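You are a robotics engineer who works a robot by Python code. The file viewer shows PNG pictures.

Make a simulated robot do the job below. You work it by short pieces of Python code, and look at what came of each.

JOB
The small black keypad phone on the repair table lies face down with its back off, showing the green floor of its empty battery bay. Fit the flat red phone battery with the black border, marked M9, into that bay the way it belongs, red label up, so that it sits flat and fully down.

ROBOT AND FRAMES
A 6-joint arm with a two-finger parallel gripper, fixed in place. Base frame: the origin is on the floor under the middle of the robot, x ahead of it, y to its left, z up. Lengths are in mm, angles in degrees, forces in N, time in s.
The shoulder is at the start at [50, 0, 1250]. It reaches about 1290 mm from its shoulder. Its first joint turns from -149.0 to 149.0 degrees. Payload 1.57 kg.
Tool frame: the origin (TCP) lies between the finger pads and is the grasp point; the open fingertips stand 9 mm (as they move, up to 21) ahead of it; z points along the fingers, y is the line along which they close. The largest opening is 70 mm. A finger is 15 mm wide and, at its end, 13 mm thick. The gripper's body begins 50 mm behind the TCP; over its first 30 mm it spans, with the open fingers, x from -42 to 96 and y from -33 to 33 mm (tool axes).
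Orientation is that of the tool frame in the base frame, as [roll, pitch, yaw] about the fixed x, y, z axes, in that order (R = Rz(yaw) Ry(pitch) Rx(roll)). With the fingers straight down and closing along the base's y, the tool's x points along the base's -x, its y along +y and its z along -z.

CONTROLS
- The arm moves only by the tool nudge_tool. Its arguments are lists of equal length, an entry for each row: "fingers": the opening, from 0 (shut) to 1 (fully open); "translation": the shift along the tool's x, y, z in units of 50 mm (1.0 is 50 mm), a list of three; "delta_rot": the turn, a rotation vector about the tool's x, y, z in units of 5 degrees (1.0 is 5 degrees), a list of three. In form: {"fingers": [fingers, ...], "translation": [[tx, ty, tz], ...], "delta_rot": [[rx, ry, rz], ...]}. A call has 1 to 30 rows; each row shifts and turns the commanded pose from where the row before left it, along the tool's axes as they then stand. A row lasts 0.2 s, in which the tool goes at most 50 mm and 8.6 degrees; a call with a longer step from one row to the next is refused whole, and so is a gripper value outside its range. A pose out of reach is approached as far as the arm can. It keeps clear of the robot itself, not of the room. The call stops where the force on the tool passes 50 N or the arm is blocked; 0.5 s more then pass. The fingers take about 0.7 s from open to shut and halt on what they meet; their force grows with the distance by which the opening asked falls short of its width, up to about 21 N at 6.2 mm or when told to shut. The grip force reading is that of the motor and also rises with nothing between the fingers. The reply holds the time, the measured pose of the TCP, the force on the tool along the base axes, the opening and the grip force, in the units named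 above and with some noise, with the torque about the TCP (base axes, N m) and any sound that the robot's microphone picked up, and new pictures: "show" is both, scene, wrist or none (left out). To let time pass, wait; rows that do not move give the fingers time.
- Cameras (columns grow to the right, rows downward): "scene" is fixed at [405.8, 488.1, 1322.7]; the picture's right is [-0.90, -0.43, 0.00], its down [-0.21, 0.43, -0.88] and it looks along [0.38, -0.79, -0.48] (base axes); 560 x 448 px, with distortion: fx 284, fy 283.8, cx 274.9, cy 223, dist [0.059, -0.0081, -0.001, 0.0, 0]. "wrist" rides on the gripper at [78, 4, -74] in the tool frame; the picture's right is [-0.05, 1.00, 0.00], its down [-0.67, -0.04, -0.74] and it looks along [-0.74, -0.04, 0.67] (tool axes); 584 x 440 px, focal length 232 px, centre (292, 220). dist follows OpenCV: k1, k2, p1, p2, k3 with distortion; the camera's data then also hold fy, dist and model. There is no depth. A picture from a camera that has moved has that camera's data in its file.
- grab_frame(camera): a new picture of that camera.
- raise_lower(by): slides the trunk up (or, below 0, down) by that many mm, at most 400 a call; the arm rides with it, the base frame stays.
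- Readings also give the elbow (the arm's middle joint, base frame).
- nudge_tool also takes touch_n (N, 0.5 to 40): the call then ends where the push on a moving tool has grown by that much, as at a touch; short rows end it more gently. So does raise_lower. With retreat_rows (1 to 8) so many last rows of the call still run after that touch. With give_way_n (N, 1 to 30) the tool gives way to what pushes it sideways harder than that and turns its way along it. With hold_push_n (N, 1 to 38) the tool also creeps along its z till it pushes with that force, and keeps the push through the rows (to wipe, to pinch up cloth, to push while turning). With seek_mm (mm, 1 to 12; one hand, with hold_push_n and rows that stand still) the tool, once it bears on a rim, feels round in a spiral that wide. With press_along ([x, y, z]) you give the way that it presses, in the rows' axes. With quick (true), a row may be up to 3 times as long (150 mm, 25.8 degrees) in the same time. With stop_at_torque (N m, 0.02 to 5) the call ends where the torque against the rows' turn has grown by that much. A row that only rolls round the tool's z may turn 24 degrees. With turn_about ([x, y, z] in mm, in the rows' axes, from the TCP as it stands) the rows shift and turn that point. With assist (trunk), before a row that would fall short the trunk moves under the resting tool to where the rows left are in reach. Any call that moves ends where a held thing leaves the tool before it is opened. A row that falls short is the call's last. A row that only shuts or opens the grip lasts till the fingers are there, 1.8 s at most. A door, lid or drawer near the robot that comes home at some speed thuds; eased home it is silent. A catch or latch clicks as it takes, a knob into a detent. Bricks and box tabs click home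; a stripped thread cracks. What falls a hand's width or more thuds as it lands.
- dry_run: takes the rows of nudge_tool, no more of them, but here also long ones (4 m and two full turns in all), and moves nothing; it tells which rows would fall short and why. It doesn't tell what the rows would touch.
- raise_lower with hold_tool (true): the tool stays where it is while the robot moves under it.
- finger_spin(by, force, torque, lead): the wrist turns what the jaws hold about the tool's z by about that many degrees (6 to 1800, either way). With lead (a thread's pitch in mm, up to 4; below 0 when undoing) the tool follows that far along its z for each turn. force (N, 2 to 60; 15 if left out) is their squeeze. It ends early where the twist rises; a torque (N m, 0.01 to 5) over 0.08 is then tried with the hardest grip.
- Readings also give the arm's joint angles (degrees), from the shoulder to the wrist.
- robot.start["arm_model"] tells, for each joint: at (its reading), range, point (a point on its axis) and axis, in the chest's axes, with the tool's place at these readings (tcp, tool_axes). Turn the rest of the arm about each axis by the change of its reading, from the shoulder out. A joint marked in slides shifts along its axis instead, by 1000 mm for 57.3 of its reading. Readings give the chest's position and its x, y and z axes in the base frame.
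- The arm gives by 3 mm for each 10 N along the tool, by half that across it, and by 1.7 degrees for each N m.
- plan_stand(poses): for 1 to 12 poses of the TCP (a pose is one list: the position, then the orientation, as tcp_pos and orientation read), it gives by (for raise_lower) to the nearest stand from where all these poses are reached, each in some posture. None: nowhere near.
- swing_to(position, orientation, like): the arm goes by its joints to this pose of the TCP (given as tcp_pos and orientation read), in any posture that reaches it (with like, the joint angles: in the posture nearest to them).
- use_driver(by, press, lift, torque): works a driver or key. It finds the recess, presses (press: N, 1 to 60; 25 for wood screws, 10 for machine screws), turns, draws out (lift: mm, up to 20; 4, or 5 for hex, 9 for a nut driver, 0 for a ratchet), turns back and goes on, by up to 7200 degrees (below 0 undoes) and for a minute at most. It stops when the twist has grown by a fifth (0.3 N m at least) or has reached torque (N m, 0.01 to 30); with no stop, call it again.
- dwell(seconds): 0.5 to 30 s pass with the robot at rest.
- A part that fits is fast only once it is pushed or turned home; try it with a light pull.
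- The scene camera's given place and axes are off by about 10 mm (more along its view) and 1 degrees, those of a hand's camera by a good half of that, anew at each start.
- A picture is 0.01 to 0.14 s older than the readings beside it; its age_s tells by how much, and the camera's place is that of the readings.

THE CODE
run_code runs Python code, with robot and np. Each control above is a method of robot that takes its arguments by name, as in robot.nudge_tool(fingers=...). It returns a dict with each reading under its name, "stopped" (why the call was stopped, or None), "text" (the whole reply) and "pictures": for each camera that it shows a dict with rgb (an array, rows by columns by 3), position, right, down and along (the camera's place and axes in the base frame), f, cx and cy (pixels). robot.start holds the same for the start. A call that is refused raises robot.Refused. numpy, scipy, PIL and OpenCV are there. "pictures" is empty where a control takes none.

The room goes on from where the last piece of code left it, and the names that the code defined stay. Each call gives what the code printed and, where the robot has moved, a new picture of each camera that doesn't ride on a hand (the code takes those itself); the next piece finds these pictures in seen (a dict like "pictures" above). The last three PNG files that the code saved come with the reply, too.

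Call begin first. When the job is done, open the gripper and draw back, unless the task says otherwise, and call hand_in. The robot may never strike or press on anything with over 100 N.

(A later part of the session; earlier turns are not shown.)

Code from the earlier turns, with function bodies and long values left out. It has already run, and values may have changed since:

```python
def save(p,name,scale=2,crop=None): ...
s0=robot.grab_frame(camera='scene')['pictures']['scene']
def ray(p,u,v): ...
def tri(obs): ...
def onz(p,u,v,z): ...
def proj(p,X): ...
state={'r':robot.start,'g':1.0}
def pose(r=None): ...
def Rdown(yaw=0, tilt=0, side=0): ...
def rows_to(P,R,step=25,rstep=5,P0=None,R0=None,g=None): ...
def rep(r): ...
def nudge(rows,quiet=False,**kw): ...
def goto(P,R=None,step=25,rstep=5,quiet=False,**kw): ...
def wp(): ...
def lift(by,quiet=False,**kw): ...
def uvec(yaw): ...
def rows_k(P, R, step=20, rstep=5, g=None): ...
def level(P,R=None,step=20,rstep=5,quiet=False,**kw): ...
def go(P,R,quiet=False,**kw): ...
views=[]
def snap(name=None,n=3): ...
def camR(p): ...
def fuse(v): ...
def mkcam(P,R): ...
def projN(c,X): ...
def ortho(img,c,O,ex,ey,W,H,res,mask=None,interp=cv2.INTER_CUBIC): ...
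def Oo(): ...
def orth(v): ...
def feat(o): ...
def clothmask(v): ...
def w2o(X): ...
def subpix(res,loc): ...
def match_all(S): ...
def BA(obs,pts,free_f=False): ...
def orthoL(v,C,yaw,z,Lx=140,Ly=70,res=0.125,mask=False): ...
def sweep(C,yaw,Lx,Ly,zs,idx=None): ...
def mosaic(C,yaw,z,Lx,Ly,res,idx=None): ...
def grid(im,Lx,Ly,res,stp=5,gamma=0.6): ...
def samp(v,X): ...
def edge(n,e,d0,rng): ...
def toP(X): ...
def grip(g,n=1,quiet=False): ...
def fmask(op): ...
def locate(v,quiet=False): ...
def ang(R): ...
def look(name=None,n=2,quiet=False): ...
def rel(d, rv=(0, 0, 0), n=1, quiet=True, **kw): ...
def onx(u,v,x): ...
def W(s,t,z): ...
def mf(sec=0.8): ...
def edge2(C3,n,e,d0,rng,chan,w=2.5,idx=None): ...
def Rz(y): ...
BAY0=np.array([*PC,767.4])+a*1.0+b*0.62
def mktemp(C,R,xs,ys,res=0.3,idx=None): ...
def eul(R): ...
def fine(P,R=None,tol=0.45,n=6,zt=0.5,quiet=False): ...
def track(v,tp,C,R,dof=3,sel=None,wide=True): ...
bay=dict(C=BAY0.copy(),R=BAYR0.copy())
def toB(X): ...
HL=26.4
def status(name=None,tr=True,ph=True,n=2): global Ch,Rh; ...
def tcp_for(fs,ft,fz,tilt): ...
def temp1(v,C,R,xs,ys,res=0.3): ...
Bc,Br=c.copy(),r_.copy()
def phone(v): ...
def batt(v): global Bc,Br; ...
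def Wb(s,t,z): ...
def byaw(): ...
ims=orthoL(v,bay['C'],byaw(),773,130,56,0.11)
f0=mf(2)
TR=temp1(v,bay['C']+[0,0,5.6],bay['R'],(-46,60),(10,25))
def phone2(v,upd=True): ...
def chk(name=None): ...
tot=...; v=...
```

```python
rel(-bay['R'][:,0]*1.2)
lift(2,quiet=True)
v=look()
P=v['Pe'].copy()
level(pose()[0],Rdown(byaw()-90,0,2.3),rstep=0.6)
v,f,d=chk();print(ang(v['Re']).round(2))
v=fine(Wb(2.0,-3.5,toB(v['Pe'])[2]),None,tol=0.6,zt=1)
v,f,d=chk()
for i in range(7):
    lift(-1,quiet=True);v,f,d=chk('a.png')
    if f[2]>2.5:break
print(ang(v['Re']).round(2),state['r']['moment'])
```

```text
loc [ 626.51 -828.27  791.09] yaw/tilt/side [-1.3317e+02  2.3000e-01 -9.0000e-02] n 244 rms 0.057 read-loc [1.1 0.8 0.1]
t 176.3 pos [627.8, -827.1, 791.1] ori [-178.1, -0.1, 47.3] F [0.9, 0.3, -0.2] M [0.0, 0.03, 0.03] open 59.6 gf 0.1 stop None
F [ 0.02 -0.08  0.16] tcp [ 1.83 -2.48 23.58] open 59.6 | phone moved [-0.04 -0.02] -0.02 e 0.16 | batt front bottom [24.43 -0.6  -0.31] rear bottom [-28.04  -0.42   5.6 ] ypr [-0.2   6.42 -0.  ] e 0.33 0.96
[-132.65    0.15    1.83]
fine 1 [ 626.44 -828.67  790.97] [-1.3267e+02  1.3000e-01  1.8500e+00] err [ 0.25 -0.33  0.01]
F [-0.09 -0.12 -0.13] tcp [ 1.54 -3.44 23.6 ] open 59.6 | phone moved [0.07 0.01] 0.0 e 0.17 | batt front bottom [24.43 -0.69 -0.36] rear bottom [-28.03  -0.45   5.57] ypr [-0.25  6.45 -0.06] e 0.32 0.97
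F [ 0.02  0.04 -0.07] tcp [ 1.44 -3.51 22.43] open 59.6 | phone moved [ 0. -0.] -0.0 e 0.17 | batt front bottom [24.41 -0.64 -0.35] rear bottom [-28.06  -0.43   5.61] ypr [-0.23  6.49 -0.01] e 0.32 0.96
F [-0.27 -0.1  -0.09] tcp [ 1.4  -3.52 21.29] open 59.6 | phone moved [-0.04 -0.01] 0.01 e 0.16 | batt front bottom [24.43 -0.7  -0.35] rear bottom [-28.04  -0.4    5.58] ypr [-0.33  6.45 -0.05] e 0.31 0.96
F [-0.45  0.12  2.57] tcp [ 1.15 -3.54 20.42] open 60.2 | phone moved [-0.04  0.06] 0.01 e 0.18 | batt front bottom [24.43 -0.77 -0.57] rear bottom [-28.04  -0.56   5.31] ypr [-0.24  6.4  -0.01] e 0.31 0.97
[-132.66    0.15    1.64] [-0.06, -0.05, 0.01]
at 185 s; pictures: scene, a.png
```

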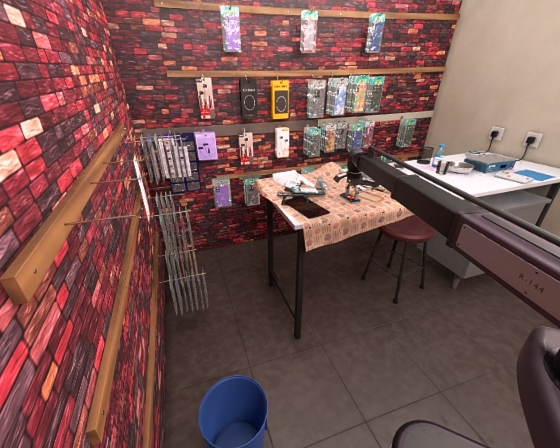

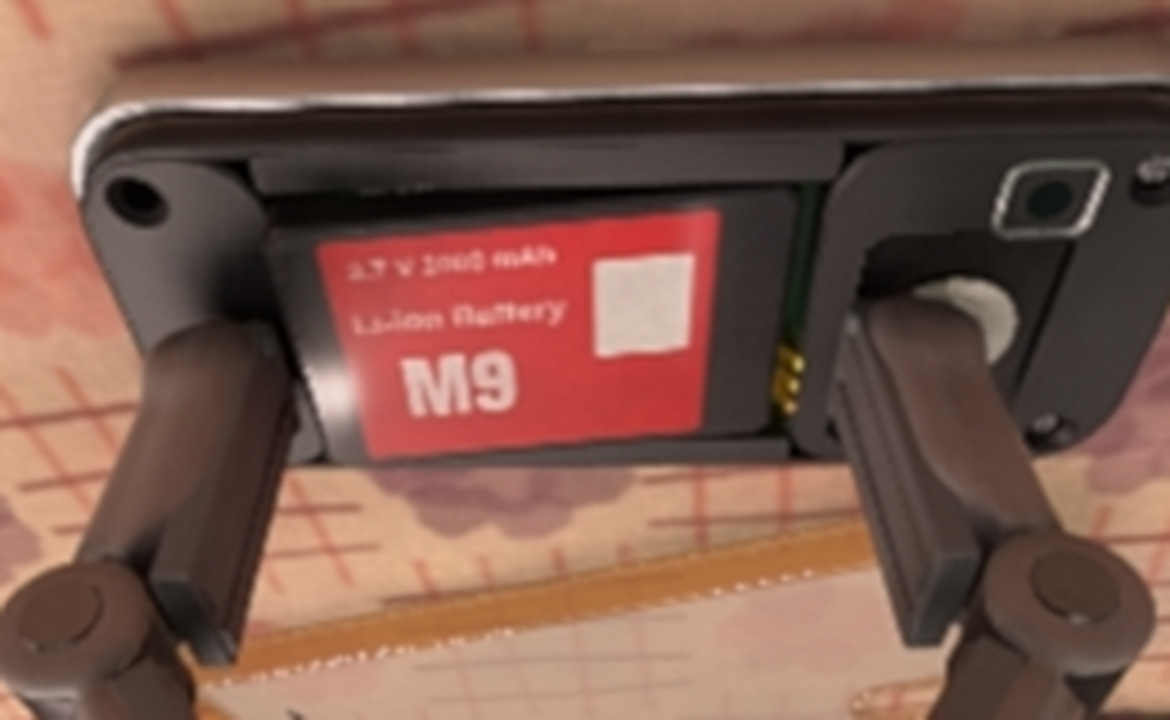

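```python
r=grip(55/70,2);print(r['text'])
v,f,d=chk('a.png');print(ang(v['Re']).round(2),state['r']['moment'],state['r']['grip_force'])
```

```text
t 185.3 pos [627.1, -829.2, 788.9] ori [-178.5, 0.2, 47.3] F [1.5, -1.7, 9.8] M [-0.21, -0.3, 0.0] open 57.5 gf 4.8 stop None
clock: 185.3
tcp_pos: [627.1, -829.2, 788.9]
orientation: [-178.5, 0.2, 47.3]
ft_force: [1.5, -1.7, 9.8]
mean force: [1.13, -1.07, 8.14]
moment: [-0.21, -0.3, 0.0]
opening: 57.5
grip_force: 4.8
joint angles: [55.1, 0.0, 15.3, 15.3, -0.5, -91.5, 77.7]
elbow: [576.1, -750.3, 972.5]
joints allow a turn about the tool's z of: [90.0, -250.0]
trunk travel left (down, up): [-469.0, 501.0]
chest position: [-1.5, 0.3, 973.2]
chest axes: [[1.0, 0.0, 0.0007], [0.0, 1.0, -0.0007], [-0.0007, 0.0007, 1.0]]
F [ 2.14  0.12 10.39] tcp [ 1.66 -3.46 21.08] open 57.5 | phone moved [-0.74  0.08] 0.02 e 0.2 | batt front bottom [25.26 -0.61 -0.45] rear bottom [-27.25  -0.37   5.02] ypr [-0.26  5.94  0.06] e 0.28 0.93
[-1.3267e+02 -1.2000e-01  1.4300e+00] [-0.27, -0.26, 0.02] 5.7
at 187 s; pictures: scene, a.png
```

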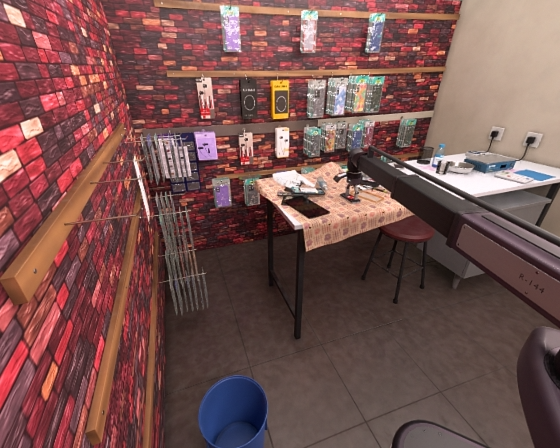

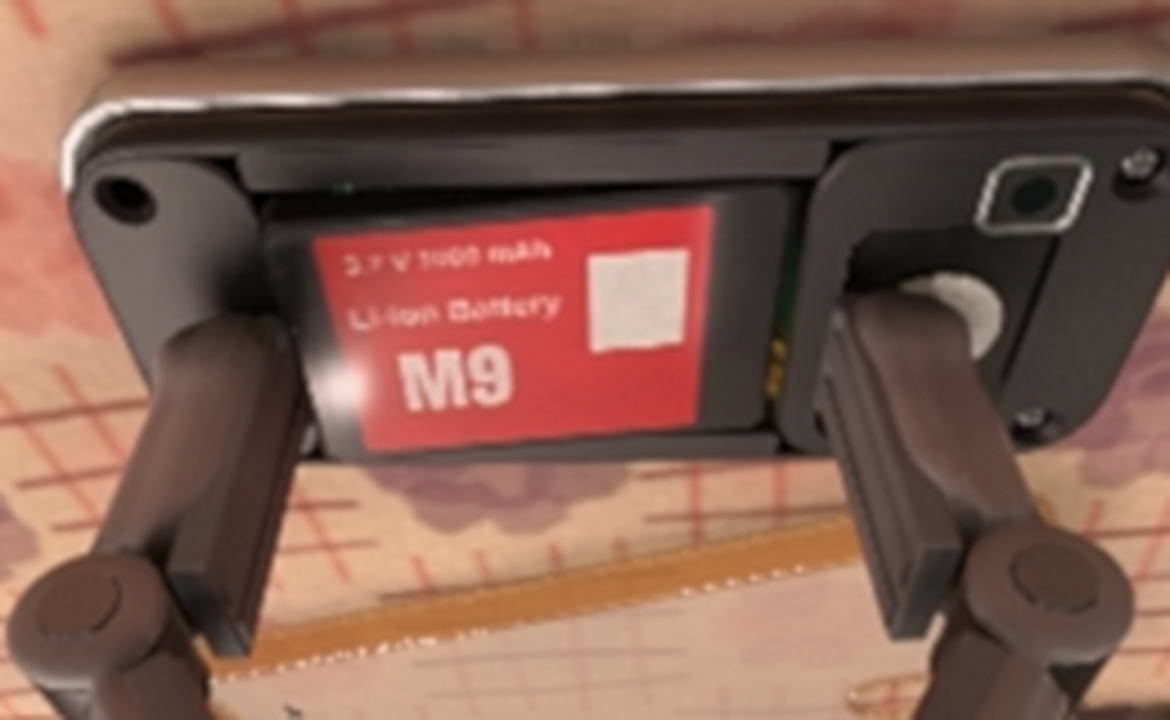

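```python
r=nudge(dict(fingers=[state['g']]*3,translation=[[0,0,0]]*3,delta_rot=[[-0.5/5,0,0]]*3),turn_about=[0,0,14.7])
v,f,d=chk('a.png');print(ang(v['Re']).round(2),state['r']['moment'],state['r']['grip_force'])
```

```text
t 187.5 pos [626.8, -829.2, 788.7] ori [-179.7, 0.0, 47.2] F [0.6, 0.2, 1.8] M [-0.04, -0.07, -0.01] open 55.6 gf 1.7 stop None
F [-0.46 -0.14  2.05] tcp [ 2.21 -3.78 21.08] open 55.6 | phone moved [ 0.13 -0.25] 0.04 e 0.2 | batt front bottom [26.21 -0.93 -0.78] rear bottom [-26.43  -0.63   3.39] ypr [-0.32  4.53 -0.28] e 0.32 0.94
[-1.3286e+02  5.0000e-02  3.9000e-01] [-0.08, -0.09, -0.01] 2.0
at 189 s; pictures: scene, a.png
```

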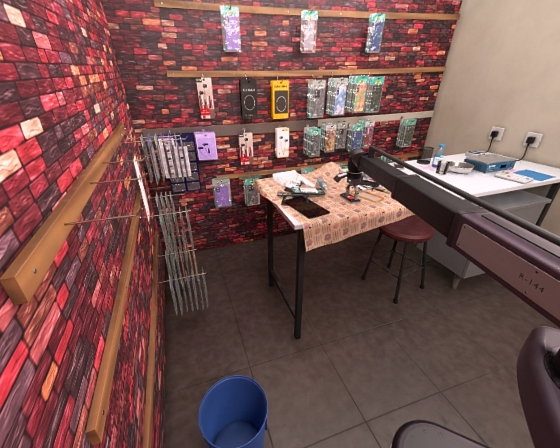

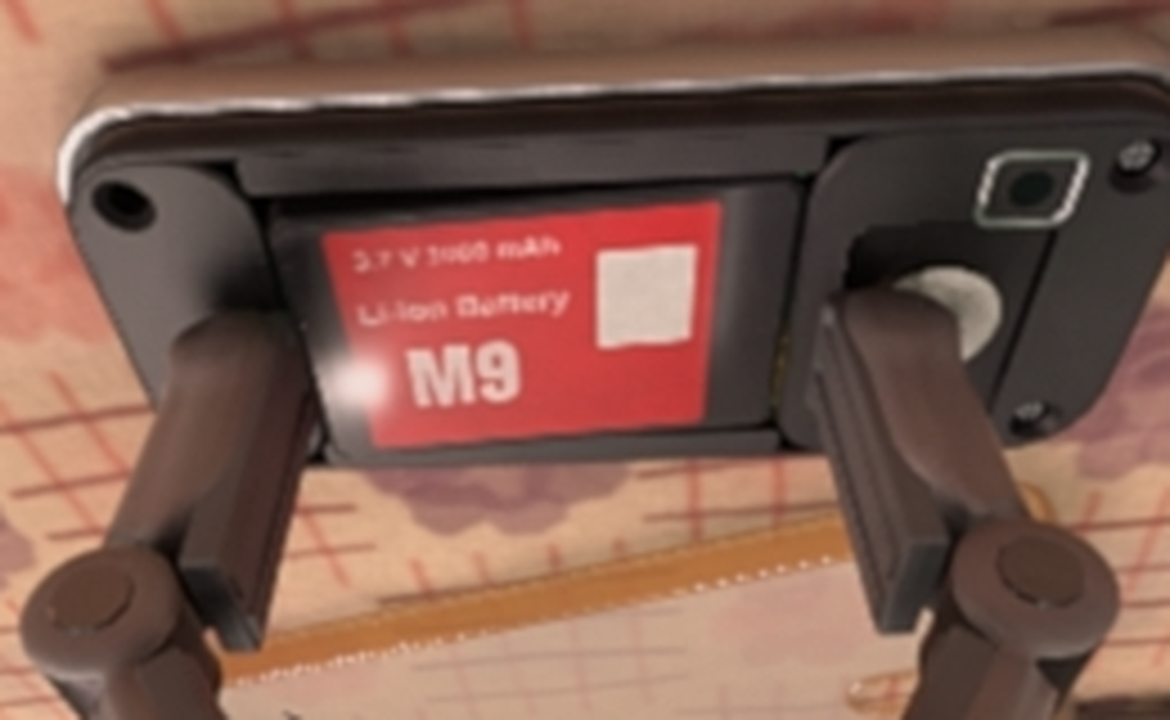

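```python
r=grip(63/70,2);print([l for l in r['text'].split('\n') if ':' not in l or 'sound' in l])
v,f,d=chk()
lift(14)
v,f,d=chk('a.png')
```

```text
t 189.4 pos [625.6, -829.3, 787.4] ori [-179.6, -0.1, 47.2] F [0.6, 0.6, 0.4] M [-0.03, 0.01, 0.03] open 62.7 gf 0.0 stop None
[]
F [0.08 0.31 0.02] tcp [ 1.95 -3.56 20.48] open 62.7 | phone moved [ 1.88 -0.07] 0.21 e 0.16 | batt front bottom [25.05 -0.67 -0.44] rear bottom [-27.62  -0.53   3.3 ] ypr [-0.15  4.07 -0.37] e 0.34 1.0
t 191.5 pos [626.0, -829.1, 800.9] ori [-179.6, -0.1, 47.2] F [0.6, 1.0, -0.1] M [-0.02, 0.0, 0.01] open 62.7 gf 0.0 stop None
F [ 0.01 -0.01  0.26] tcp [ 0.08 -3.6  34.75] open 62.7 | phone moved [ 0.02 -0.01] -0.02 e 0.22 | batt front bottom [24.93 -0.99 -1.02] rear bottom [-27.71  -0.64   3.14] ypr [-0.38  4.52 -0.55] e 0.29 1.0
at 193 s; pictures: scene, a.png
```

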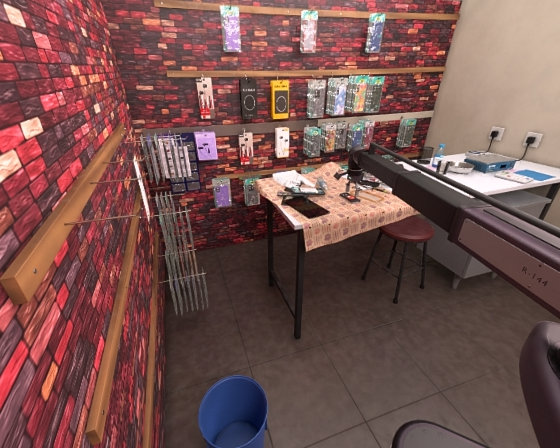

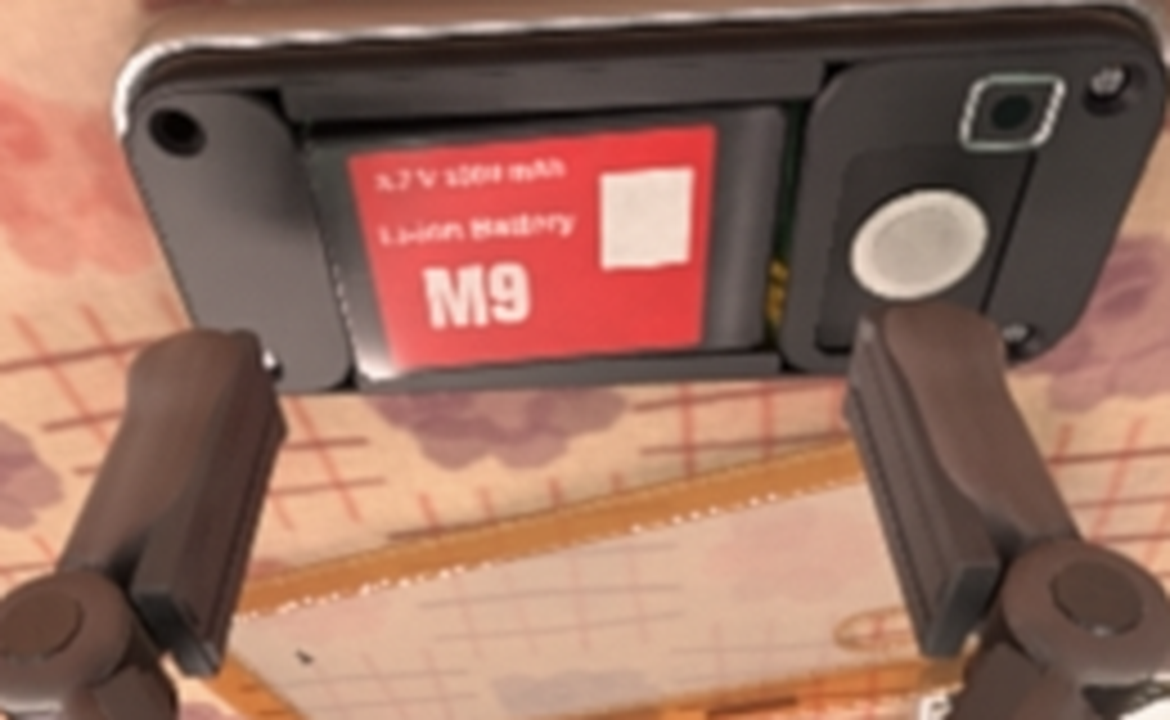

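```python
lift(6)
grip(0,2)
level(Wb(-12.5,0,0),Rdown(byaw()-90),step=6,rstep=1)
v=fine(Wb(-12.5,0,32.5),Rdown(byaw()-90),tol=0.8,zt=0.8)
f0=mf(2)
for i in range(12):
    r=lift(-1,quiet=True)
    extra=[l for l in r['text'].split('\n') if l.split(':')[0] not in ('clock','tcp_pos','orientation','ft_force','moment','opening','grip_force','joint angles','elbow','trunk travel left (down, up)','chest position','chest axes','mean force')]
    f=bay['R'].T@(mf(0.8)-f0);v=look(quiet=True,n=1)
    print('F',f.round(2),'tcp',toB(v['Pe']).round(2),'tip z',round(toB(v['Pe'])[2]-20.9,2),extra)
    if f[2]>8:break
save(v,'a.png',4.5,(170,120,430,280))
```

```text
t 193.3 pos [626.1, -827.9, 807.4] ori [-179.6, -0.1, 47.2] F [-0.3, 0.6, -0.5] M [-0.03, 0.02, 0.03] open 62.7 gf 0.0 stop None
t 194.5 pos [626.0, -828.0, 807.1] ori [-179.6, -0.1, 47.2] F [0.2, 0.3, 1.1] M [-0.02, 0.03, 0.01] open 0.1 gf 15.5 stop None
t 195.4 pos [618.4, -817.2, 806.9] ori [-179.6, -0.1, 47.2] F [-0.3, 0.1, -0.2] M [0.04, 0.02, 0.01] open 0.1 gf 15.9 stop None
fine 1 [ 619.75 -817.75  799.48] [-1.3236e+02 -1.6000e-01 -8.0000e-02] err [-0.53  0.13  0.42]
F [-0.01  0.2   0.34] tcp [-12.18   0.21  31.64] tip z 10.74 []
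F [ 0.23 -0.05 -0.02] tcp [-12.23   0.17  30.48] tip z 9.58 []
F [ 0.2  -0.09 -0.04] tcp [-12.29   0.12  29.32] tip z 8.42 []
F [0.4  0.14 0.31] tcp [-12.32   0.07  28.16] tip z 7.26 []
F [ 0.62 -0.32 -0.09] tcp [-12.32   0.04  27.03] tip z 6.13 []
F [ 0.04 -0.14  0.14] tcp [-12.34   0.04  27.02] tip z 6.12 []
F [0.18 0.18 0.2 ] tcp [-1.236e+01 -2.000e-02  2.587e+01] tip z 4.97 []
F [ 1.48 -0.37  9.84] tcp [-12.42  -0.04  25.69] tip z 4.79 []
at 209 s; pictures: scene, a.png
```

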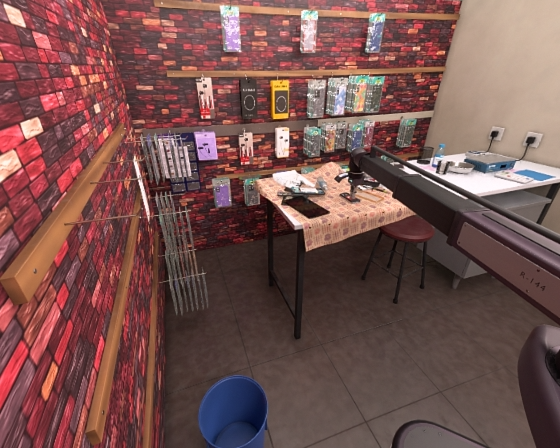

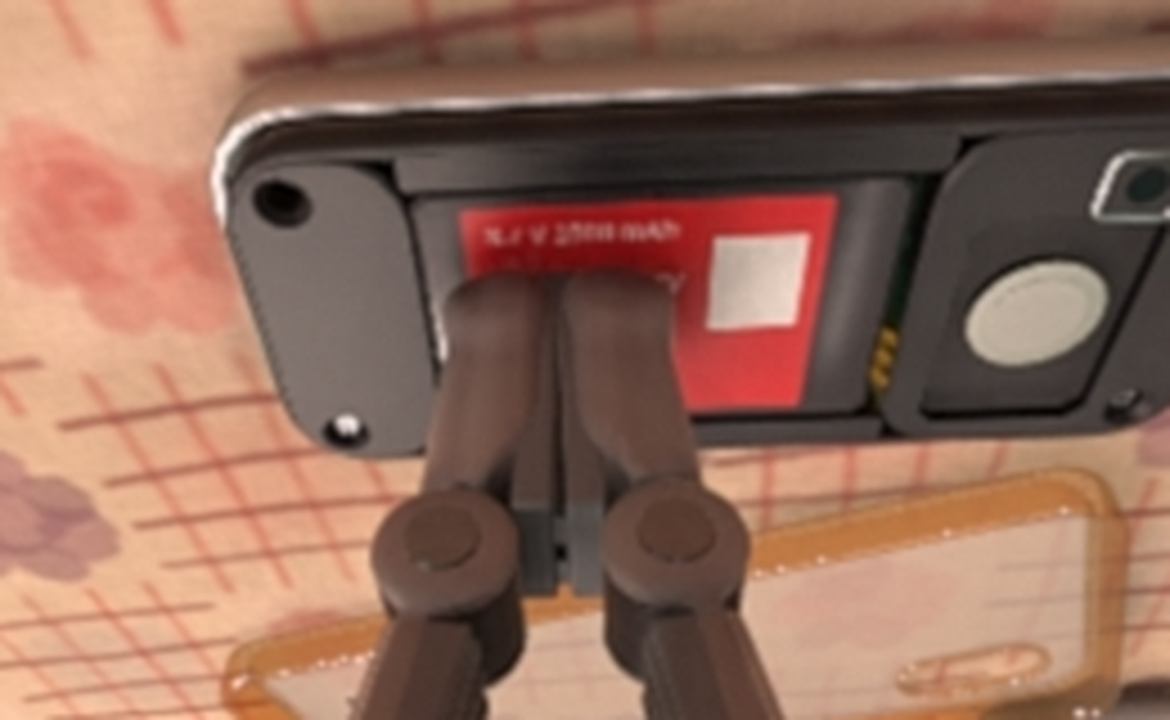

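```python
lift(3,quiet=True);lift(12)
v=look(n=3);phone2(v)
Bc=Wb(-1.2,-0.3,5.2);Br=bay['R'].copy();batt(v)
save(v,'a.png',4.5,(170,100,430,260))
level(Wb(10,0,0),None,step=8)
v=fine(Wb(10,0,29),None,tol=1.0,zt=0.8)
f0=mf(1.5)
for i in range(7):
    r=lift(-1,quiet=True)
    f=bay['R'].T@(mf(0.8)-f0);v=look(quiet=True,n=1)
    print('F',f.round(2),'tcp',toB(v['Pe']).round(2),'tip z',round(toB(v['Pe'])[2]-20.9,2))
    if f[2]>5:break
lift(3,quiet=True);lift(15)
grip(1.0,2)
v=look('b.png',n=3);phone2(v);batt(v)
```

```text
t 210.5 pos [619.8, -816.6, 806.4] ori [180.0, 0.3, 47.7] F [0.0, 0.1, 0.5] M [0.01, 0.02, -0.01] open 0.1 gf 15.6 stop None
  loc [ 620.06 -817.25  807.37] yaw/tilt/side [-1.3238e+02 -1.4000e-01 -7.0000e-02] n 325 rms 0.05 read-loc [-0.3  0.6 -1. ]
phone moved [-0.09  0.1 ] -0.11 e 0.37 | batt front bottom [25.03 -0.78 -0.96] rear bottom [-27.75   0.06   0.22] ypr [-0.9   1.28  0.14] e 0.29 0.46
t 211.5 pos [636.1, -833.2, 806.3] ori [-179.9, 0.3, 47.7] F [-0.8, -0.5, 0.1] M [0.01, -0.02, 0.01] open 0.1 gf 15.1 stop None
fine 1 [ 636.19 -832.54  795.89] [-1.3236e+02 -1.4000e-01 -8.0000e-02] err [-0.42 -0.19  0.51]
F [ 0.01 -0.21 -0.01] tcp [10.05  0.36 27.77] tip z 6.87
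F [ 0.12  0.12 -0.15] tcp [10.06  0.29 26.65] tip z 5.75
F [-0.19  0.15  0.03] tcp [10.04  0.29 26.63] tip z 5.73
F [ 1.39 -0.15  7.67] tcp [ 9.92  0.28 25.72] tip z 4.82
t 221.9 pos [635.9, -832.4, 810.8] ori [-179.9, 0.3, 47.7] F [0.1, -0.4, 0.1] M [-0.01, -0.01, 0.02] open 0.1 gf 15.2 stop None
t 223.0 pos [635.7, -832.2, 810.6] ori [-179.9, 0.2, 47.7] F [0.6, -0.4, -0.1] M [0.01, 0.01, 0.01] open 69.7 gf 0.1 stop None
  loc [ 635.58 -832.64  810.09] yaw/tilt/side [-1.3236e+02 -1.0000e-01 -1.0000e-01] n 260 rms 0.049 read-loc [0.1 0.4 0.5]
phone moved [-0.02 -0.11] 0.09 e 0.37 | batt front bottom [25.1  -0.64 -0.76] rear bottom [-27.7   -0.76  -0.62] ypr [ 0.13  0.15 -0.81] e 0.28 1.0
at 223 s; pictures: scene, a.png, b.png
```

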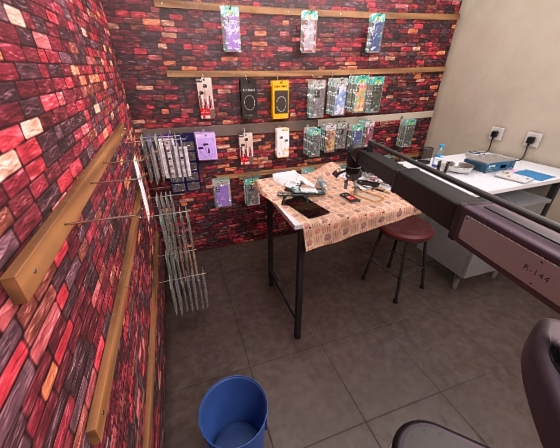

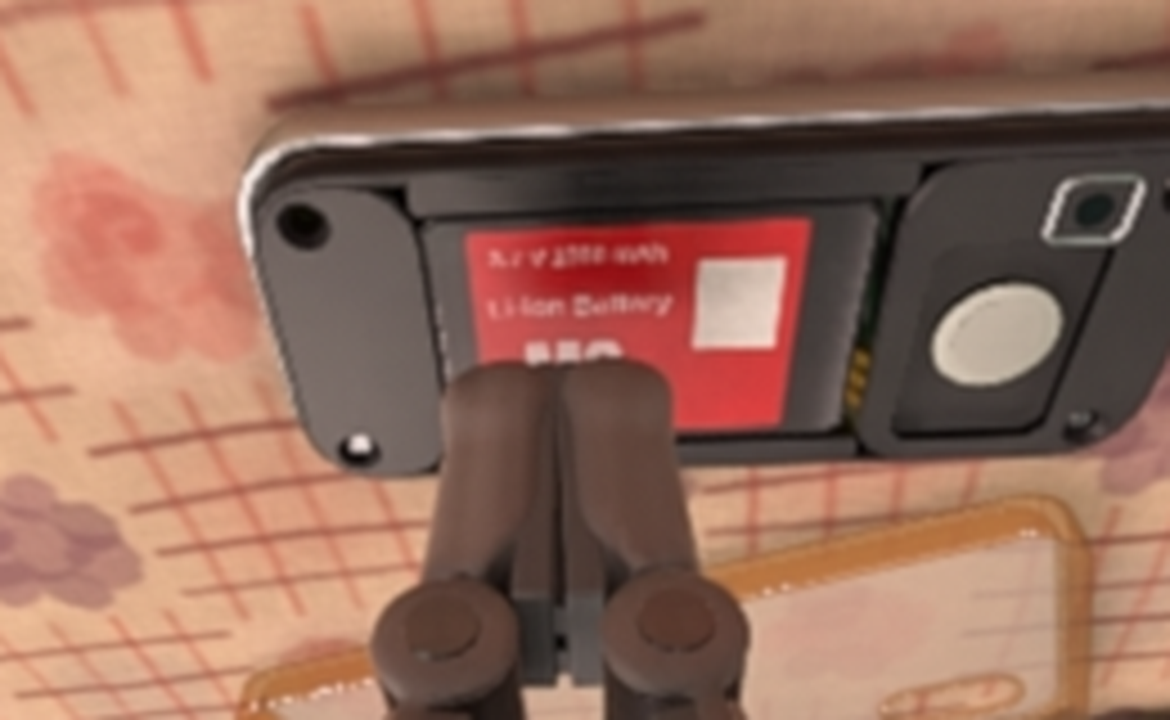

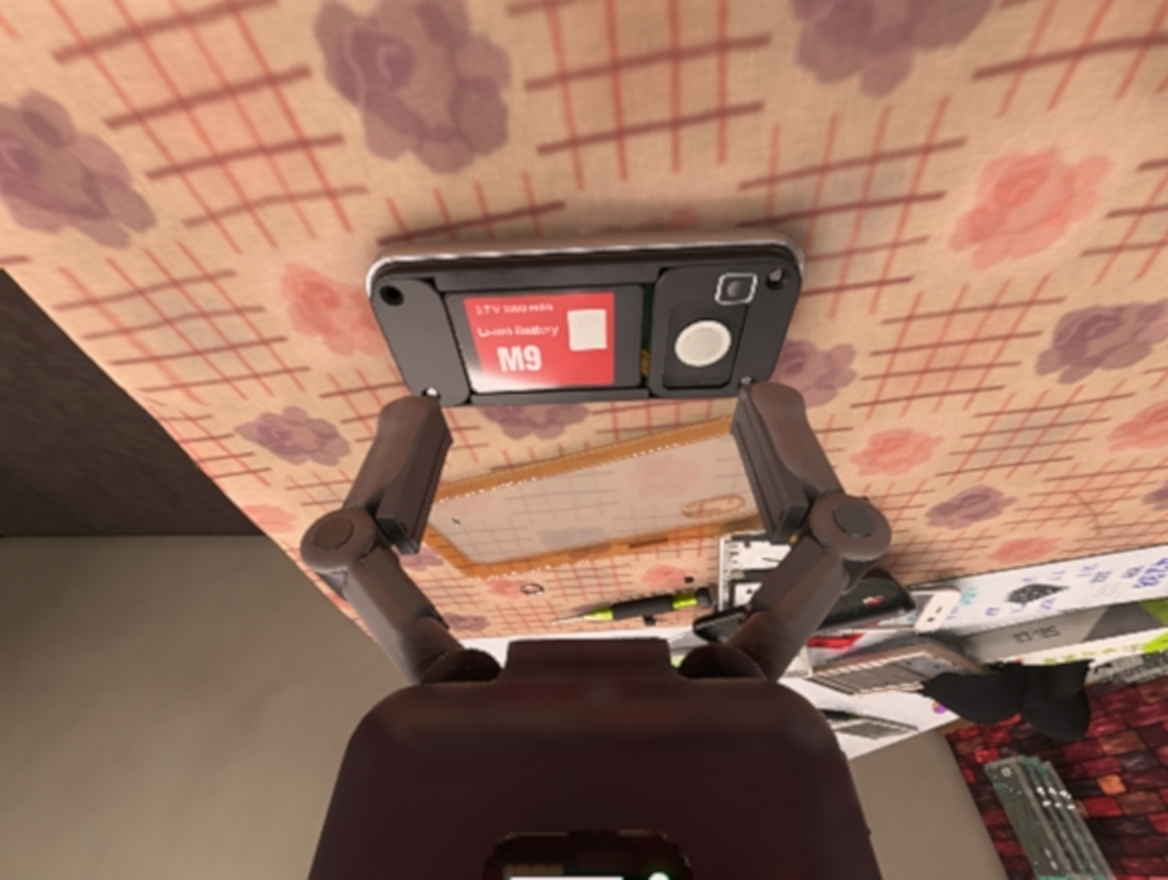

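```python
n0=len(views);views.append(v)
go(Wb(5,0,46),Rdown(byaw()));v=look(n=3);views.append(v);batt(v);save(v,'a.png',5,(200,30,390,250))
go(Wb(5,8,46),Rdown(byaw()+65));v=look(n=3);views.append(v);batt(v)
idx=list(range(n0,len(views)))
for nm,s,t in [('rear+',-17,10),('rear-',-12,-5),('front+',13,8),('front-',14,-3)]:
    print(nm,sweep(Wb(s,t,0),byaw(),10,10,np.arange(770,777,0.1),idx))
print('speaker',sweep(Wb(42,-1.5,0),byaw(),18,18,np.arange(770,777,0.1),idx))
print('phone vs earlier',(bay['C']-BAY0).round(1),byaw())
lift(110)
level([640,-830,0],Rdown(-40))
vv=wp();save(vv,'b.png',2)
lift(120)
level([420,-590,0],Rdown(0),step=25)
r=robot.dwell(seconds=3);rep(r)
s2=robot.grab_frame(camera='scene')['pictures']['scene']
save(np.vstack([s0['rgb'][140:240,250:470],s2['rgb'][140:240,250:470]]),'c.png',5)
```

```text
t 227.6 pos [632.5, -829.9, 813.3] ori [179.8, 0.2, 137.2] F [0.0, 0.8, 0.4] M [0.03, 0.02, -0.02] open 69.7 gf 0.1 stop None
  loc [ 631.75 -829.34  813.37] yaw/tilt/side [-42.84  -0.2   -0.23] n 249 rms 0.029 read-loc [ 0.8 -0.6 -0.1]
batt front bottom [25.19 -0.23 -0.05] rear bottom [-27.61  -0.09  -0.08] ypr [-0.16 -0.03 -0.48] e 0.11 1.0
t 230.9 pos [635.6, -823.9, 813.4] ori [180.0, 0.0, -157.7] F [-0.6, -0.2, -0.8] M [0.01, 0.0, 0.0] open 69.7 gf 0.1 stop None
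  loc [ 635.58 -822.49  813.45] yaw/tilt/side [2.247e+01 2.000e-02 4.000e-02] n 396 rms 0.048 read-loc [ 0.  -1.4 -0.1]
batt front bottom [25.19 -0.12 -0.05] rear bottom [-27.61  -0.32   0.18] ypr [0.21 0.25 0.38] e 0.09 1.0
rear+ (np.float64(772.7000000000006), np.float32(0.9414713), 3)
rear- (np.float64(772.8000000000006), np.float32(0.9731187), 3)
front+ (np.float64(772.8000000000006), np.float32(0.997085), 3)
front- (np.float64(772.6000000000006), np.float32(0.99735904), 3)
speaker (np.float64(771.5000000000003), np.float32(1.0000002), 1)
phone vs earlier [-0.3 -2.6  0. ] -42.62
t 232.7 pos [635.2, -822.9, 923.2] ori [180.0, 0.0, -157.7] F [-0.3, -0.3, 0.4] M [-0.02, -0.03, -0.01] open 69.7 gf 0.0 stop None
t 235.6 pos [639.8, -829.1, 922.4] ori [-180.0, 0.0, 140.3] F [0.3, 0.1, -0.4] M [0.0, 0.01, -0.01] open 69.7 gf 0.0 stop None
t 237.5 pos [640.3, -829.0, 1043.4] ori [-180.0, 0.0, 140.5] F [0.8, 0.6, -0.1] M [0.02, -0.01, 0.01] open 69.7 gf 0.0 stop None
t 240.8 pos [422.9, -591.0, 1042.8] ori [-179.8, 0.1, 179.8] F [-0.4, 0.5, -0.5] M [0.01, -0.03, 0.01] open 69.7 gf 0.0 stop None
t 243.8 pos [421.5, -588.7, 1042.4] ori [-179.8, 0.0, 179.8] F [0.3, 0.5, 0.5] M [0.06, -0.02, 0.01] open 69.7 gf 0.1 stop None
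at 244 s; pictures: scene, a.png, b.png, c.png
```

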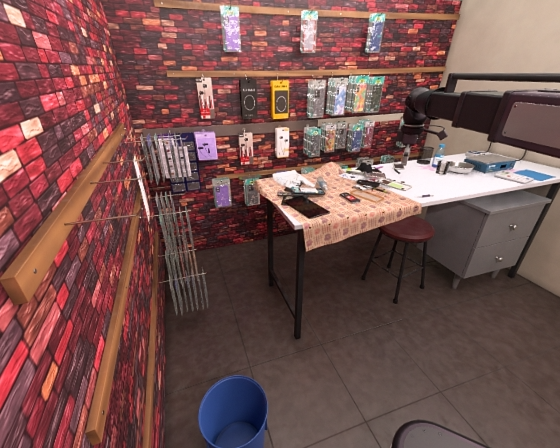

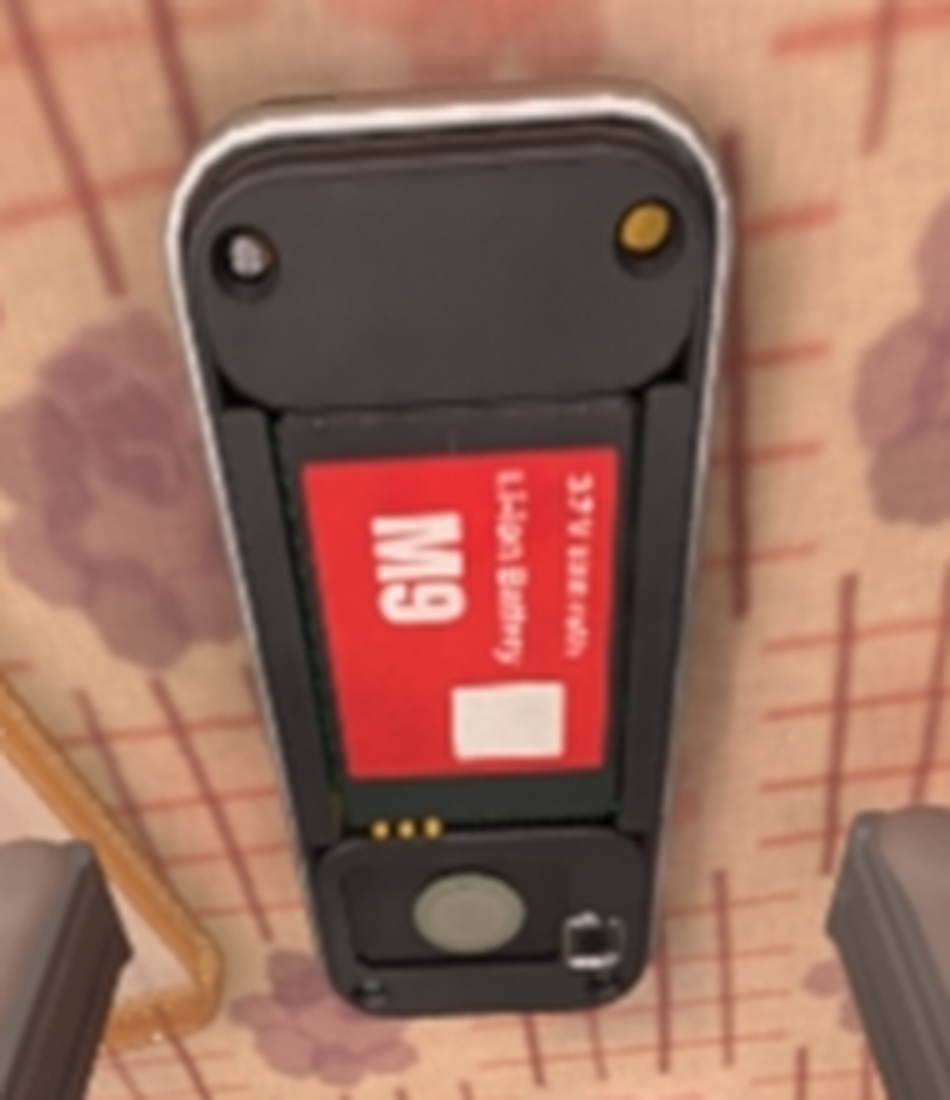

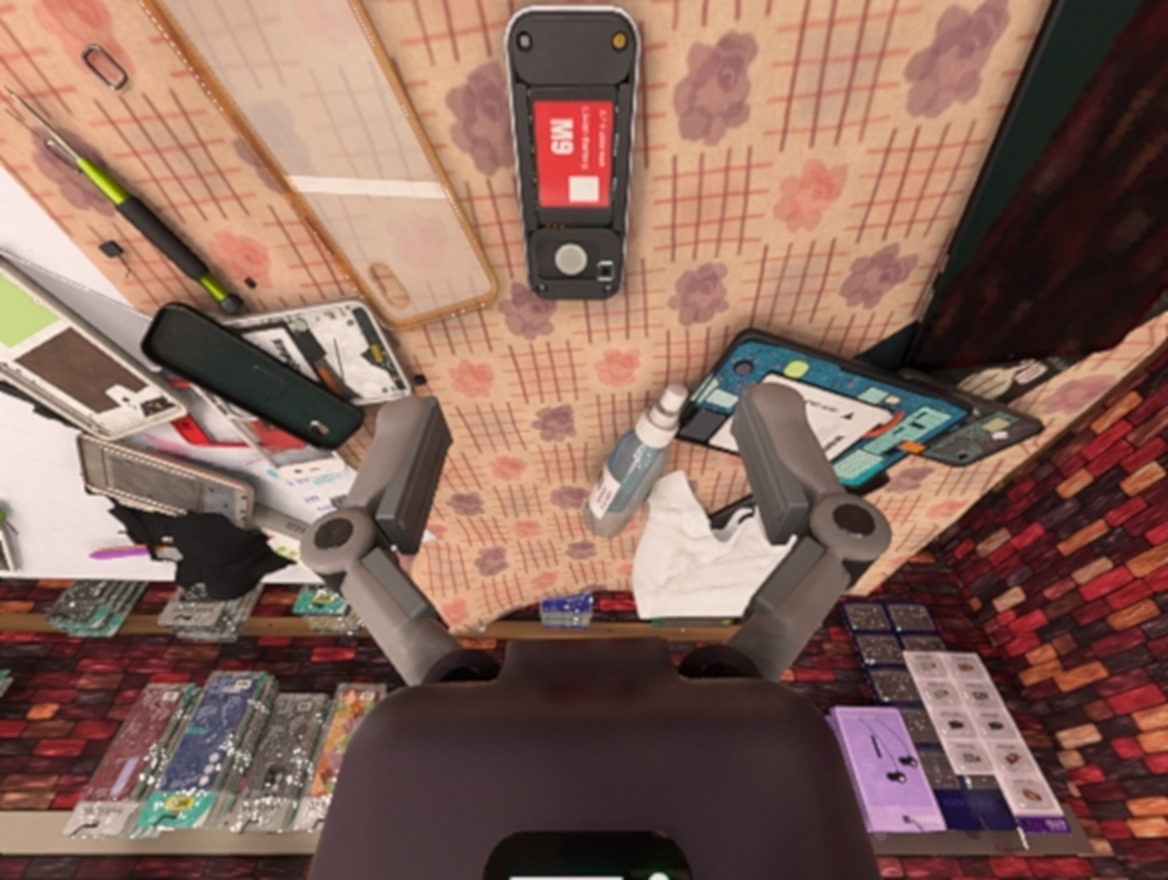

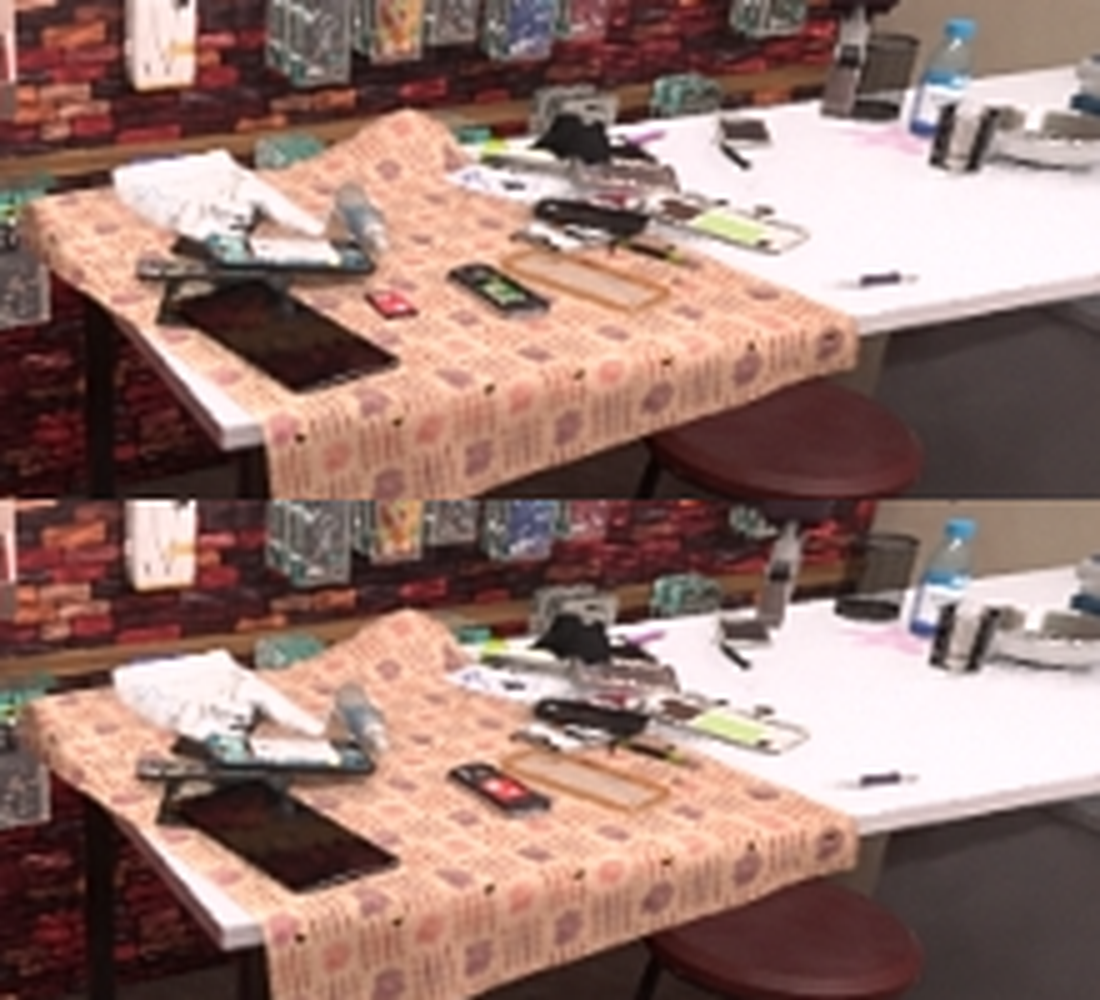

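Request:
hand_in()

```text
Handed in.
```

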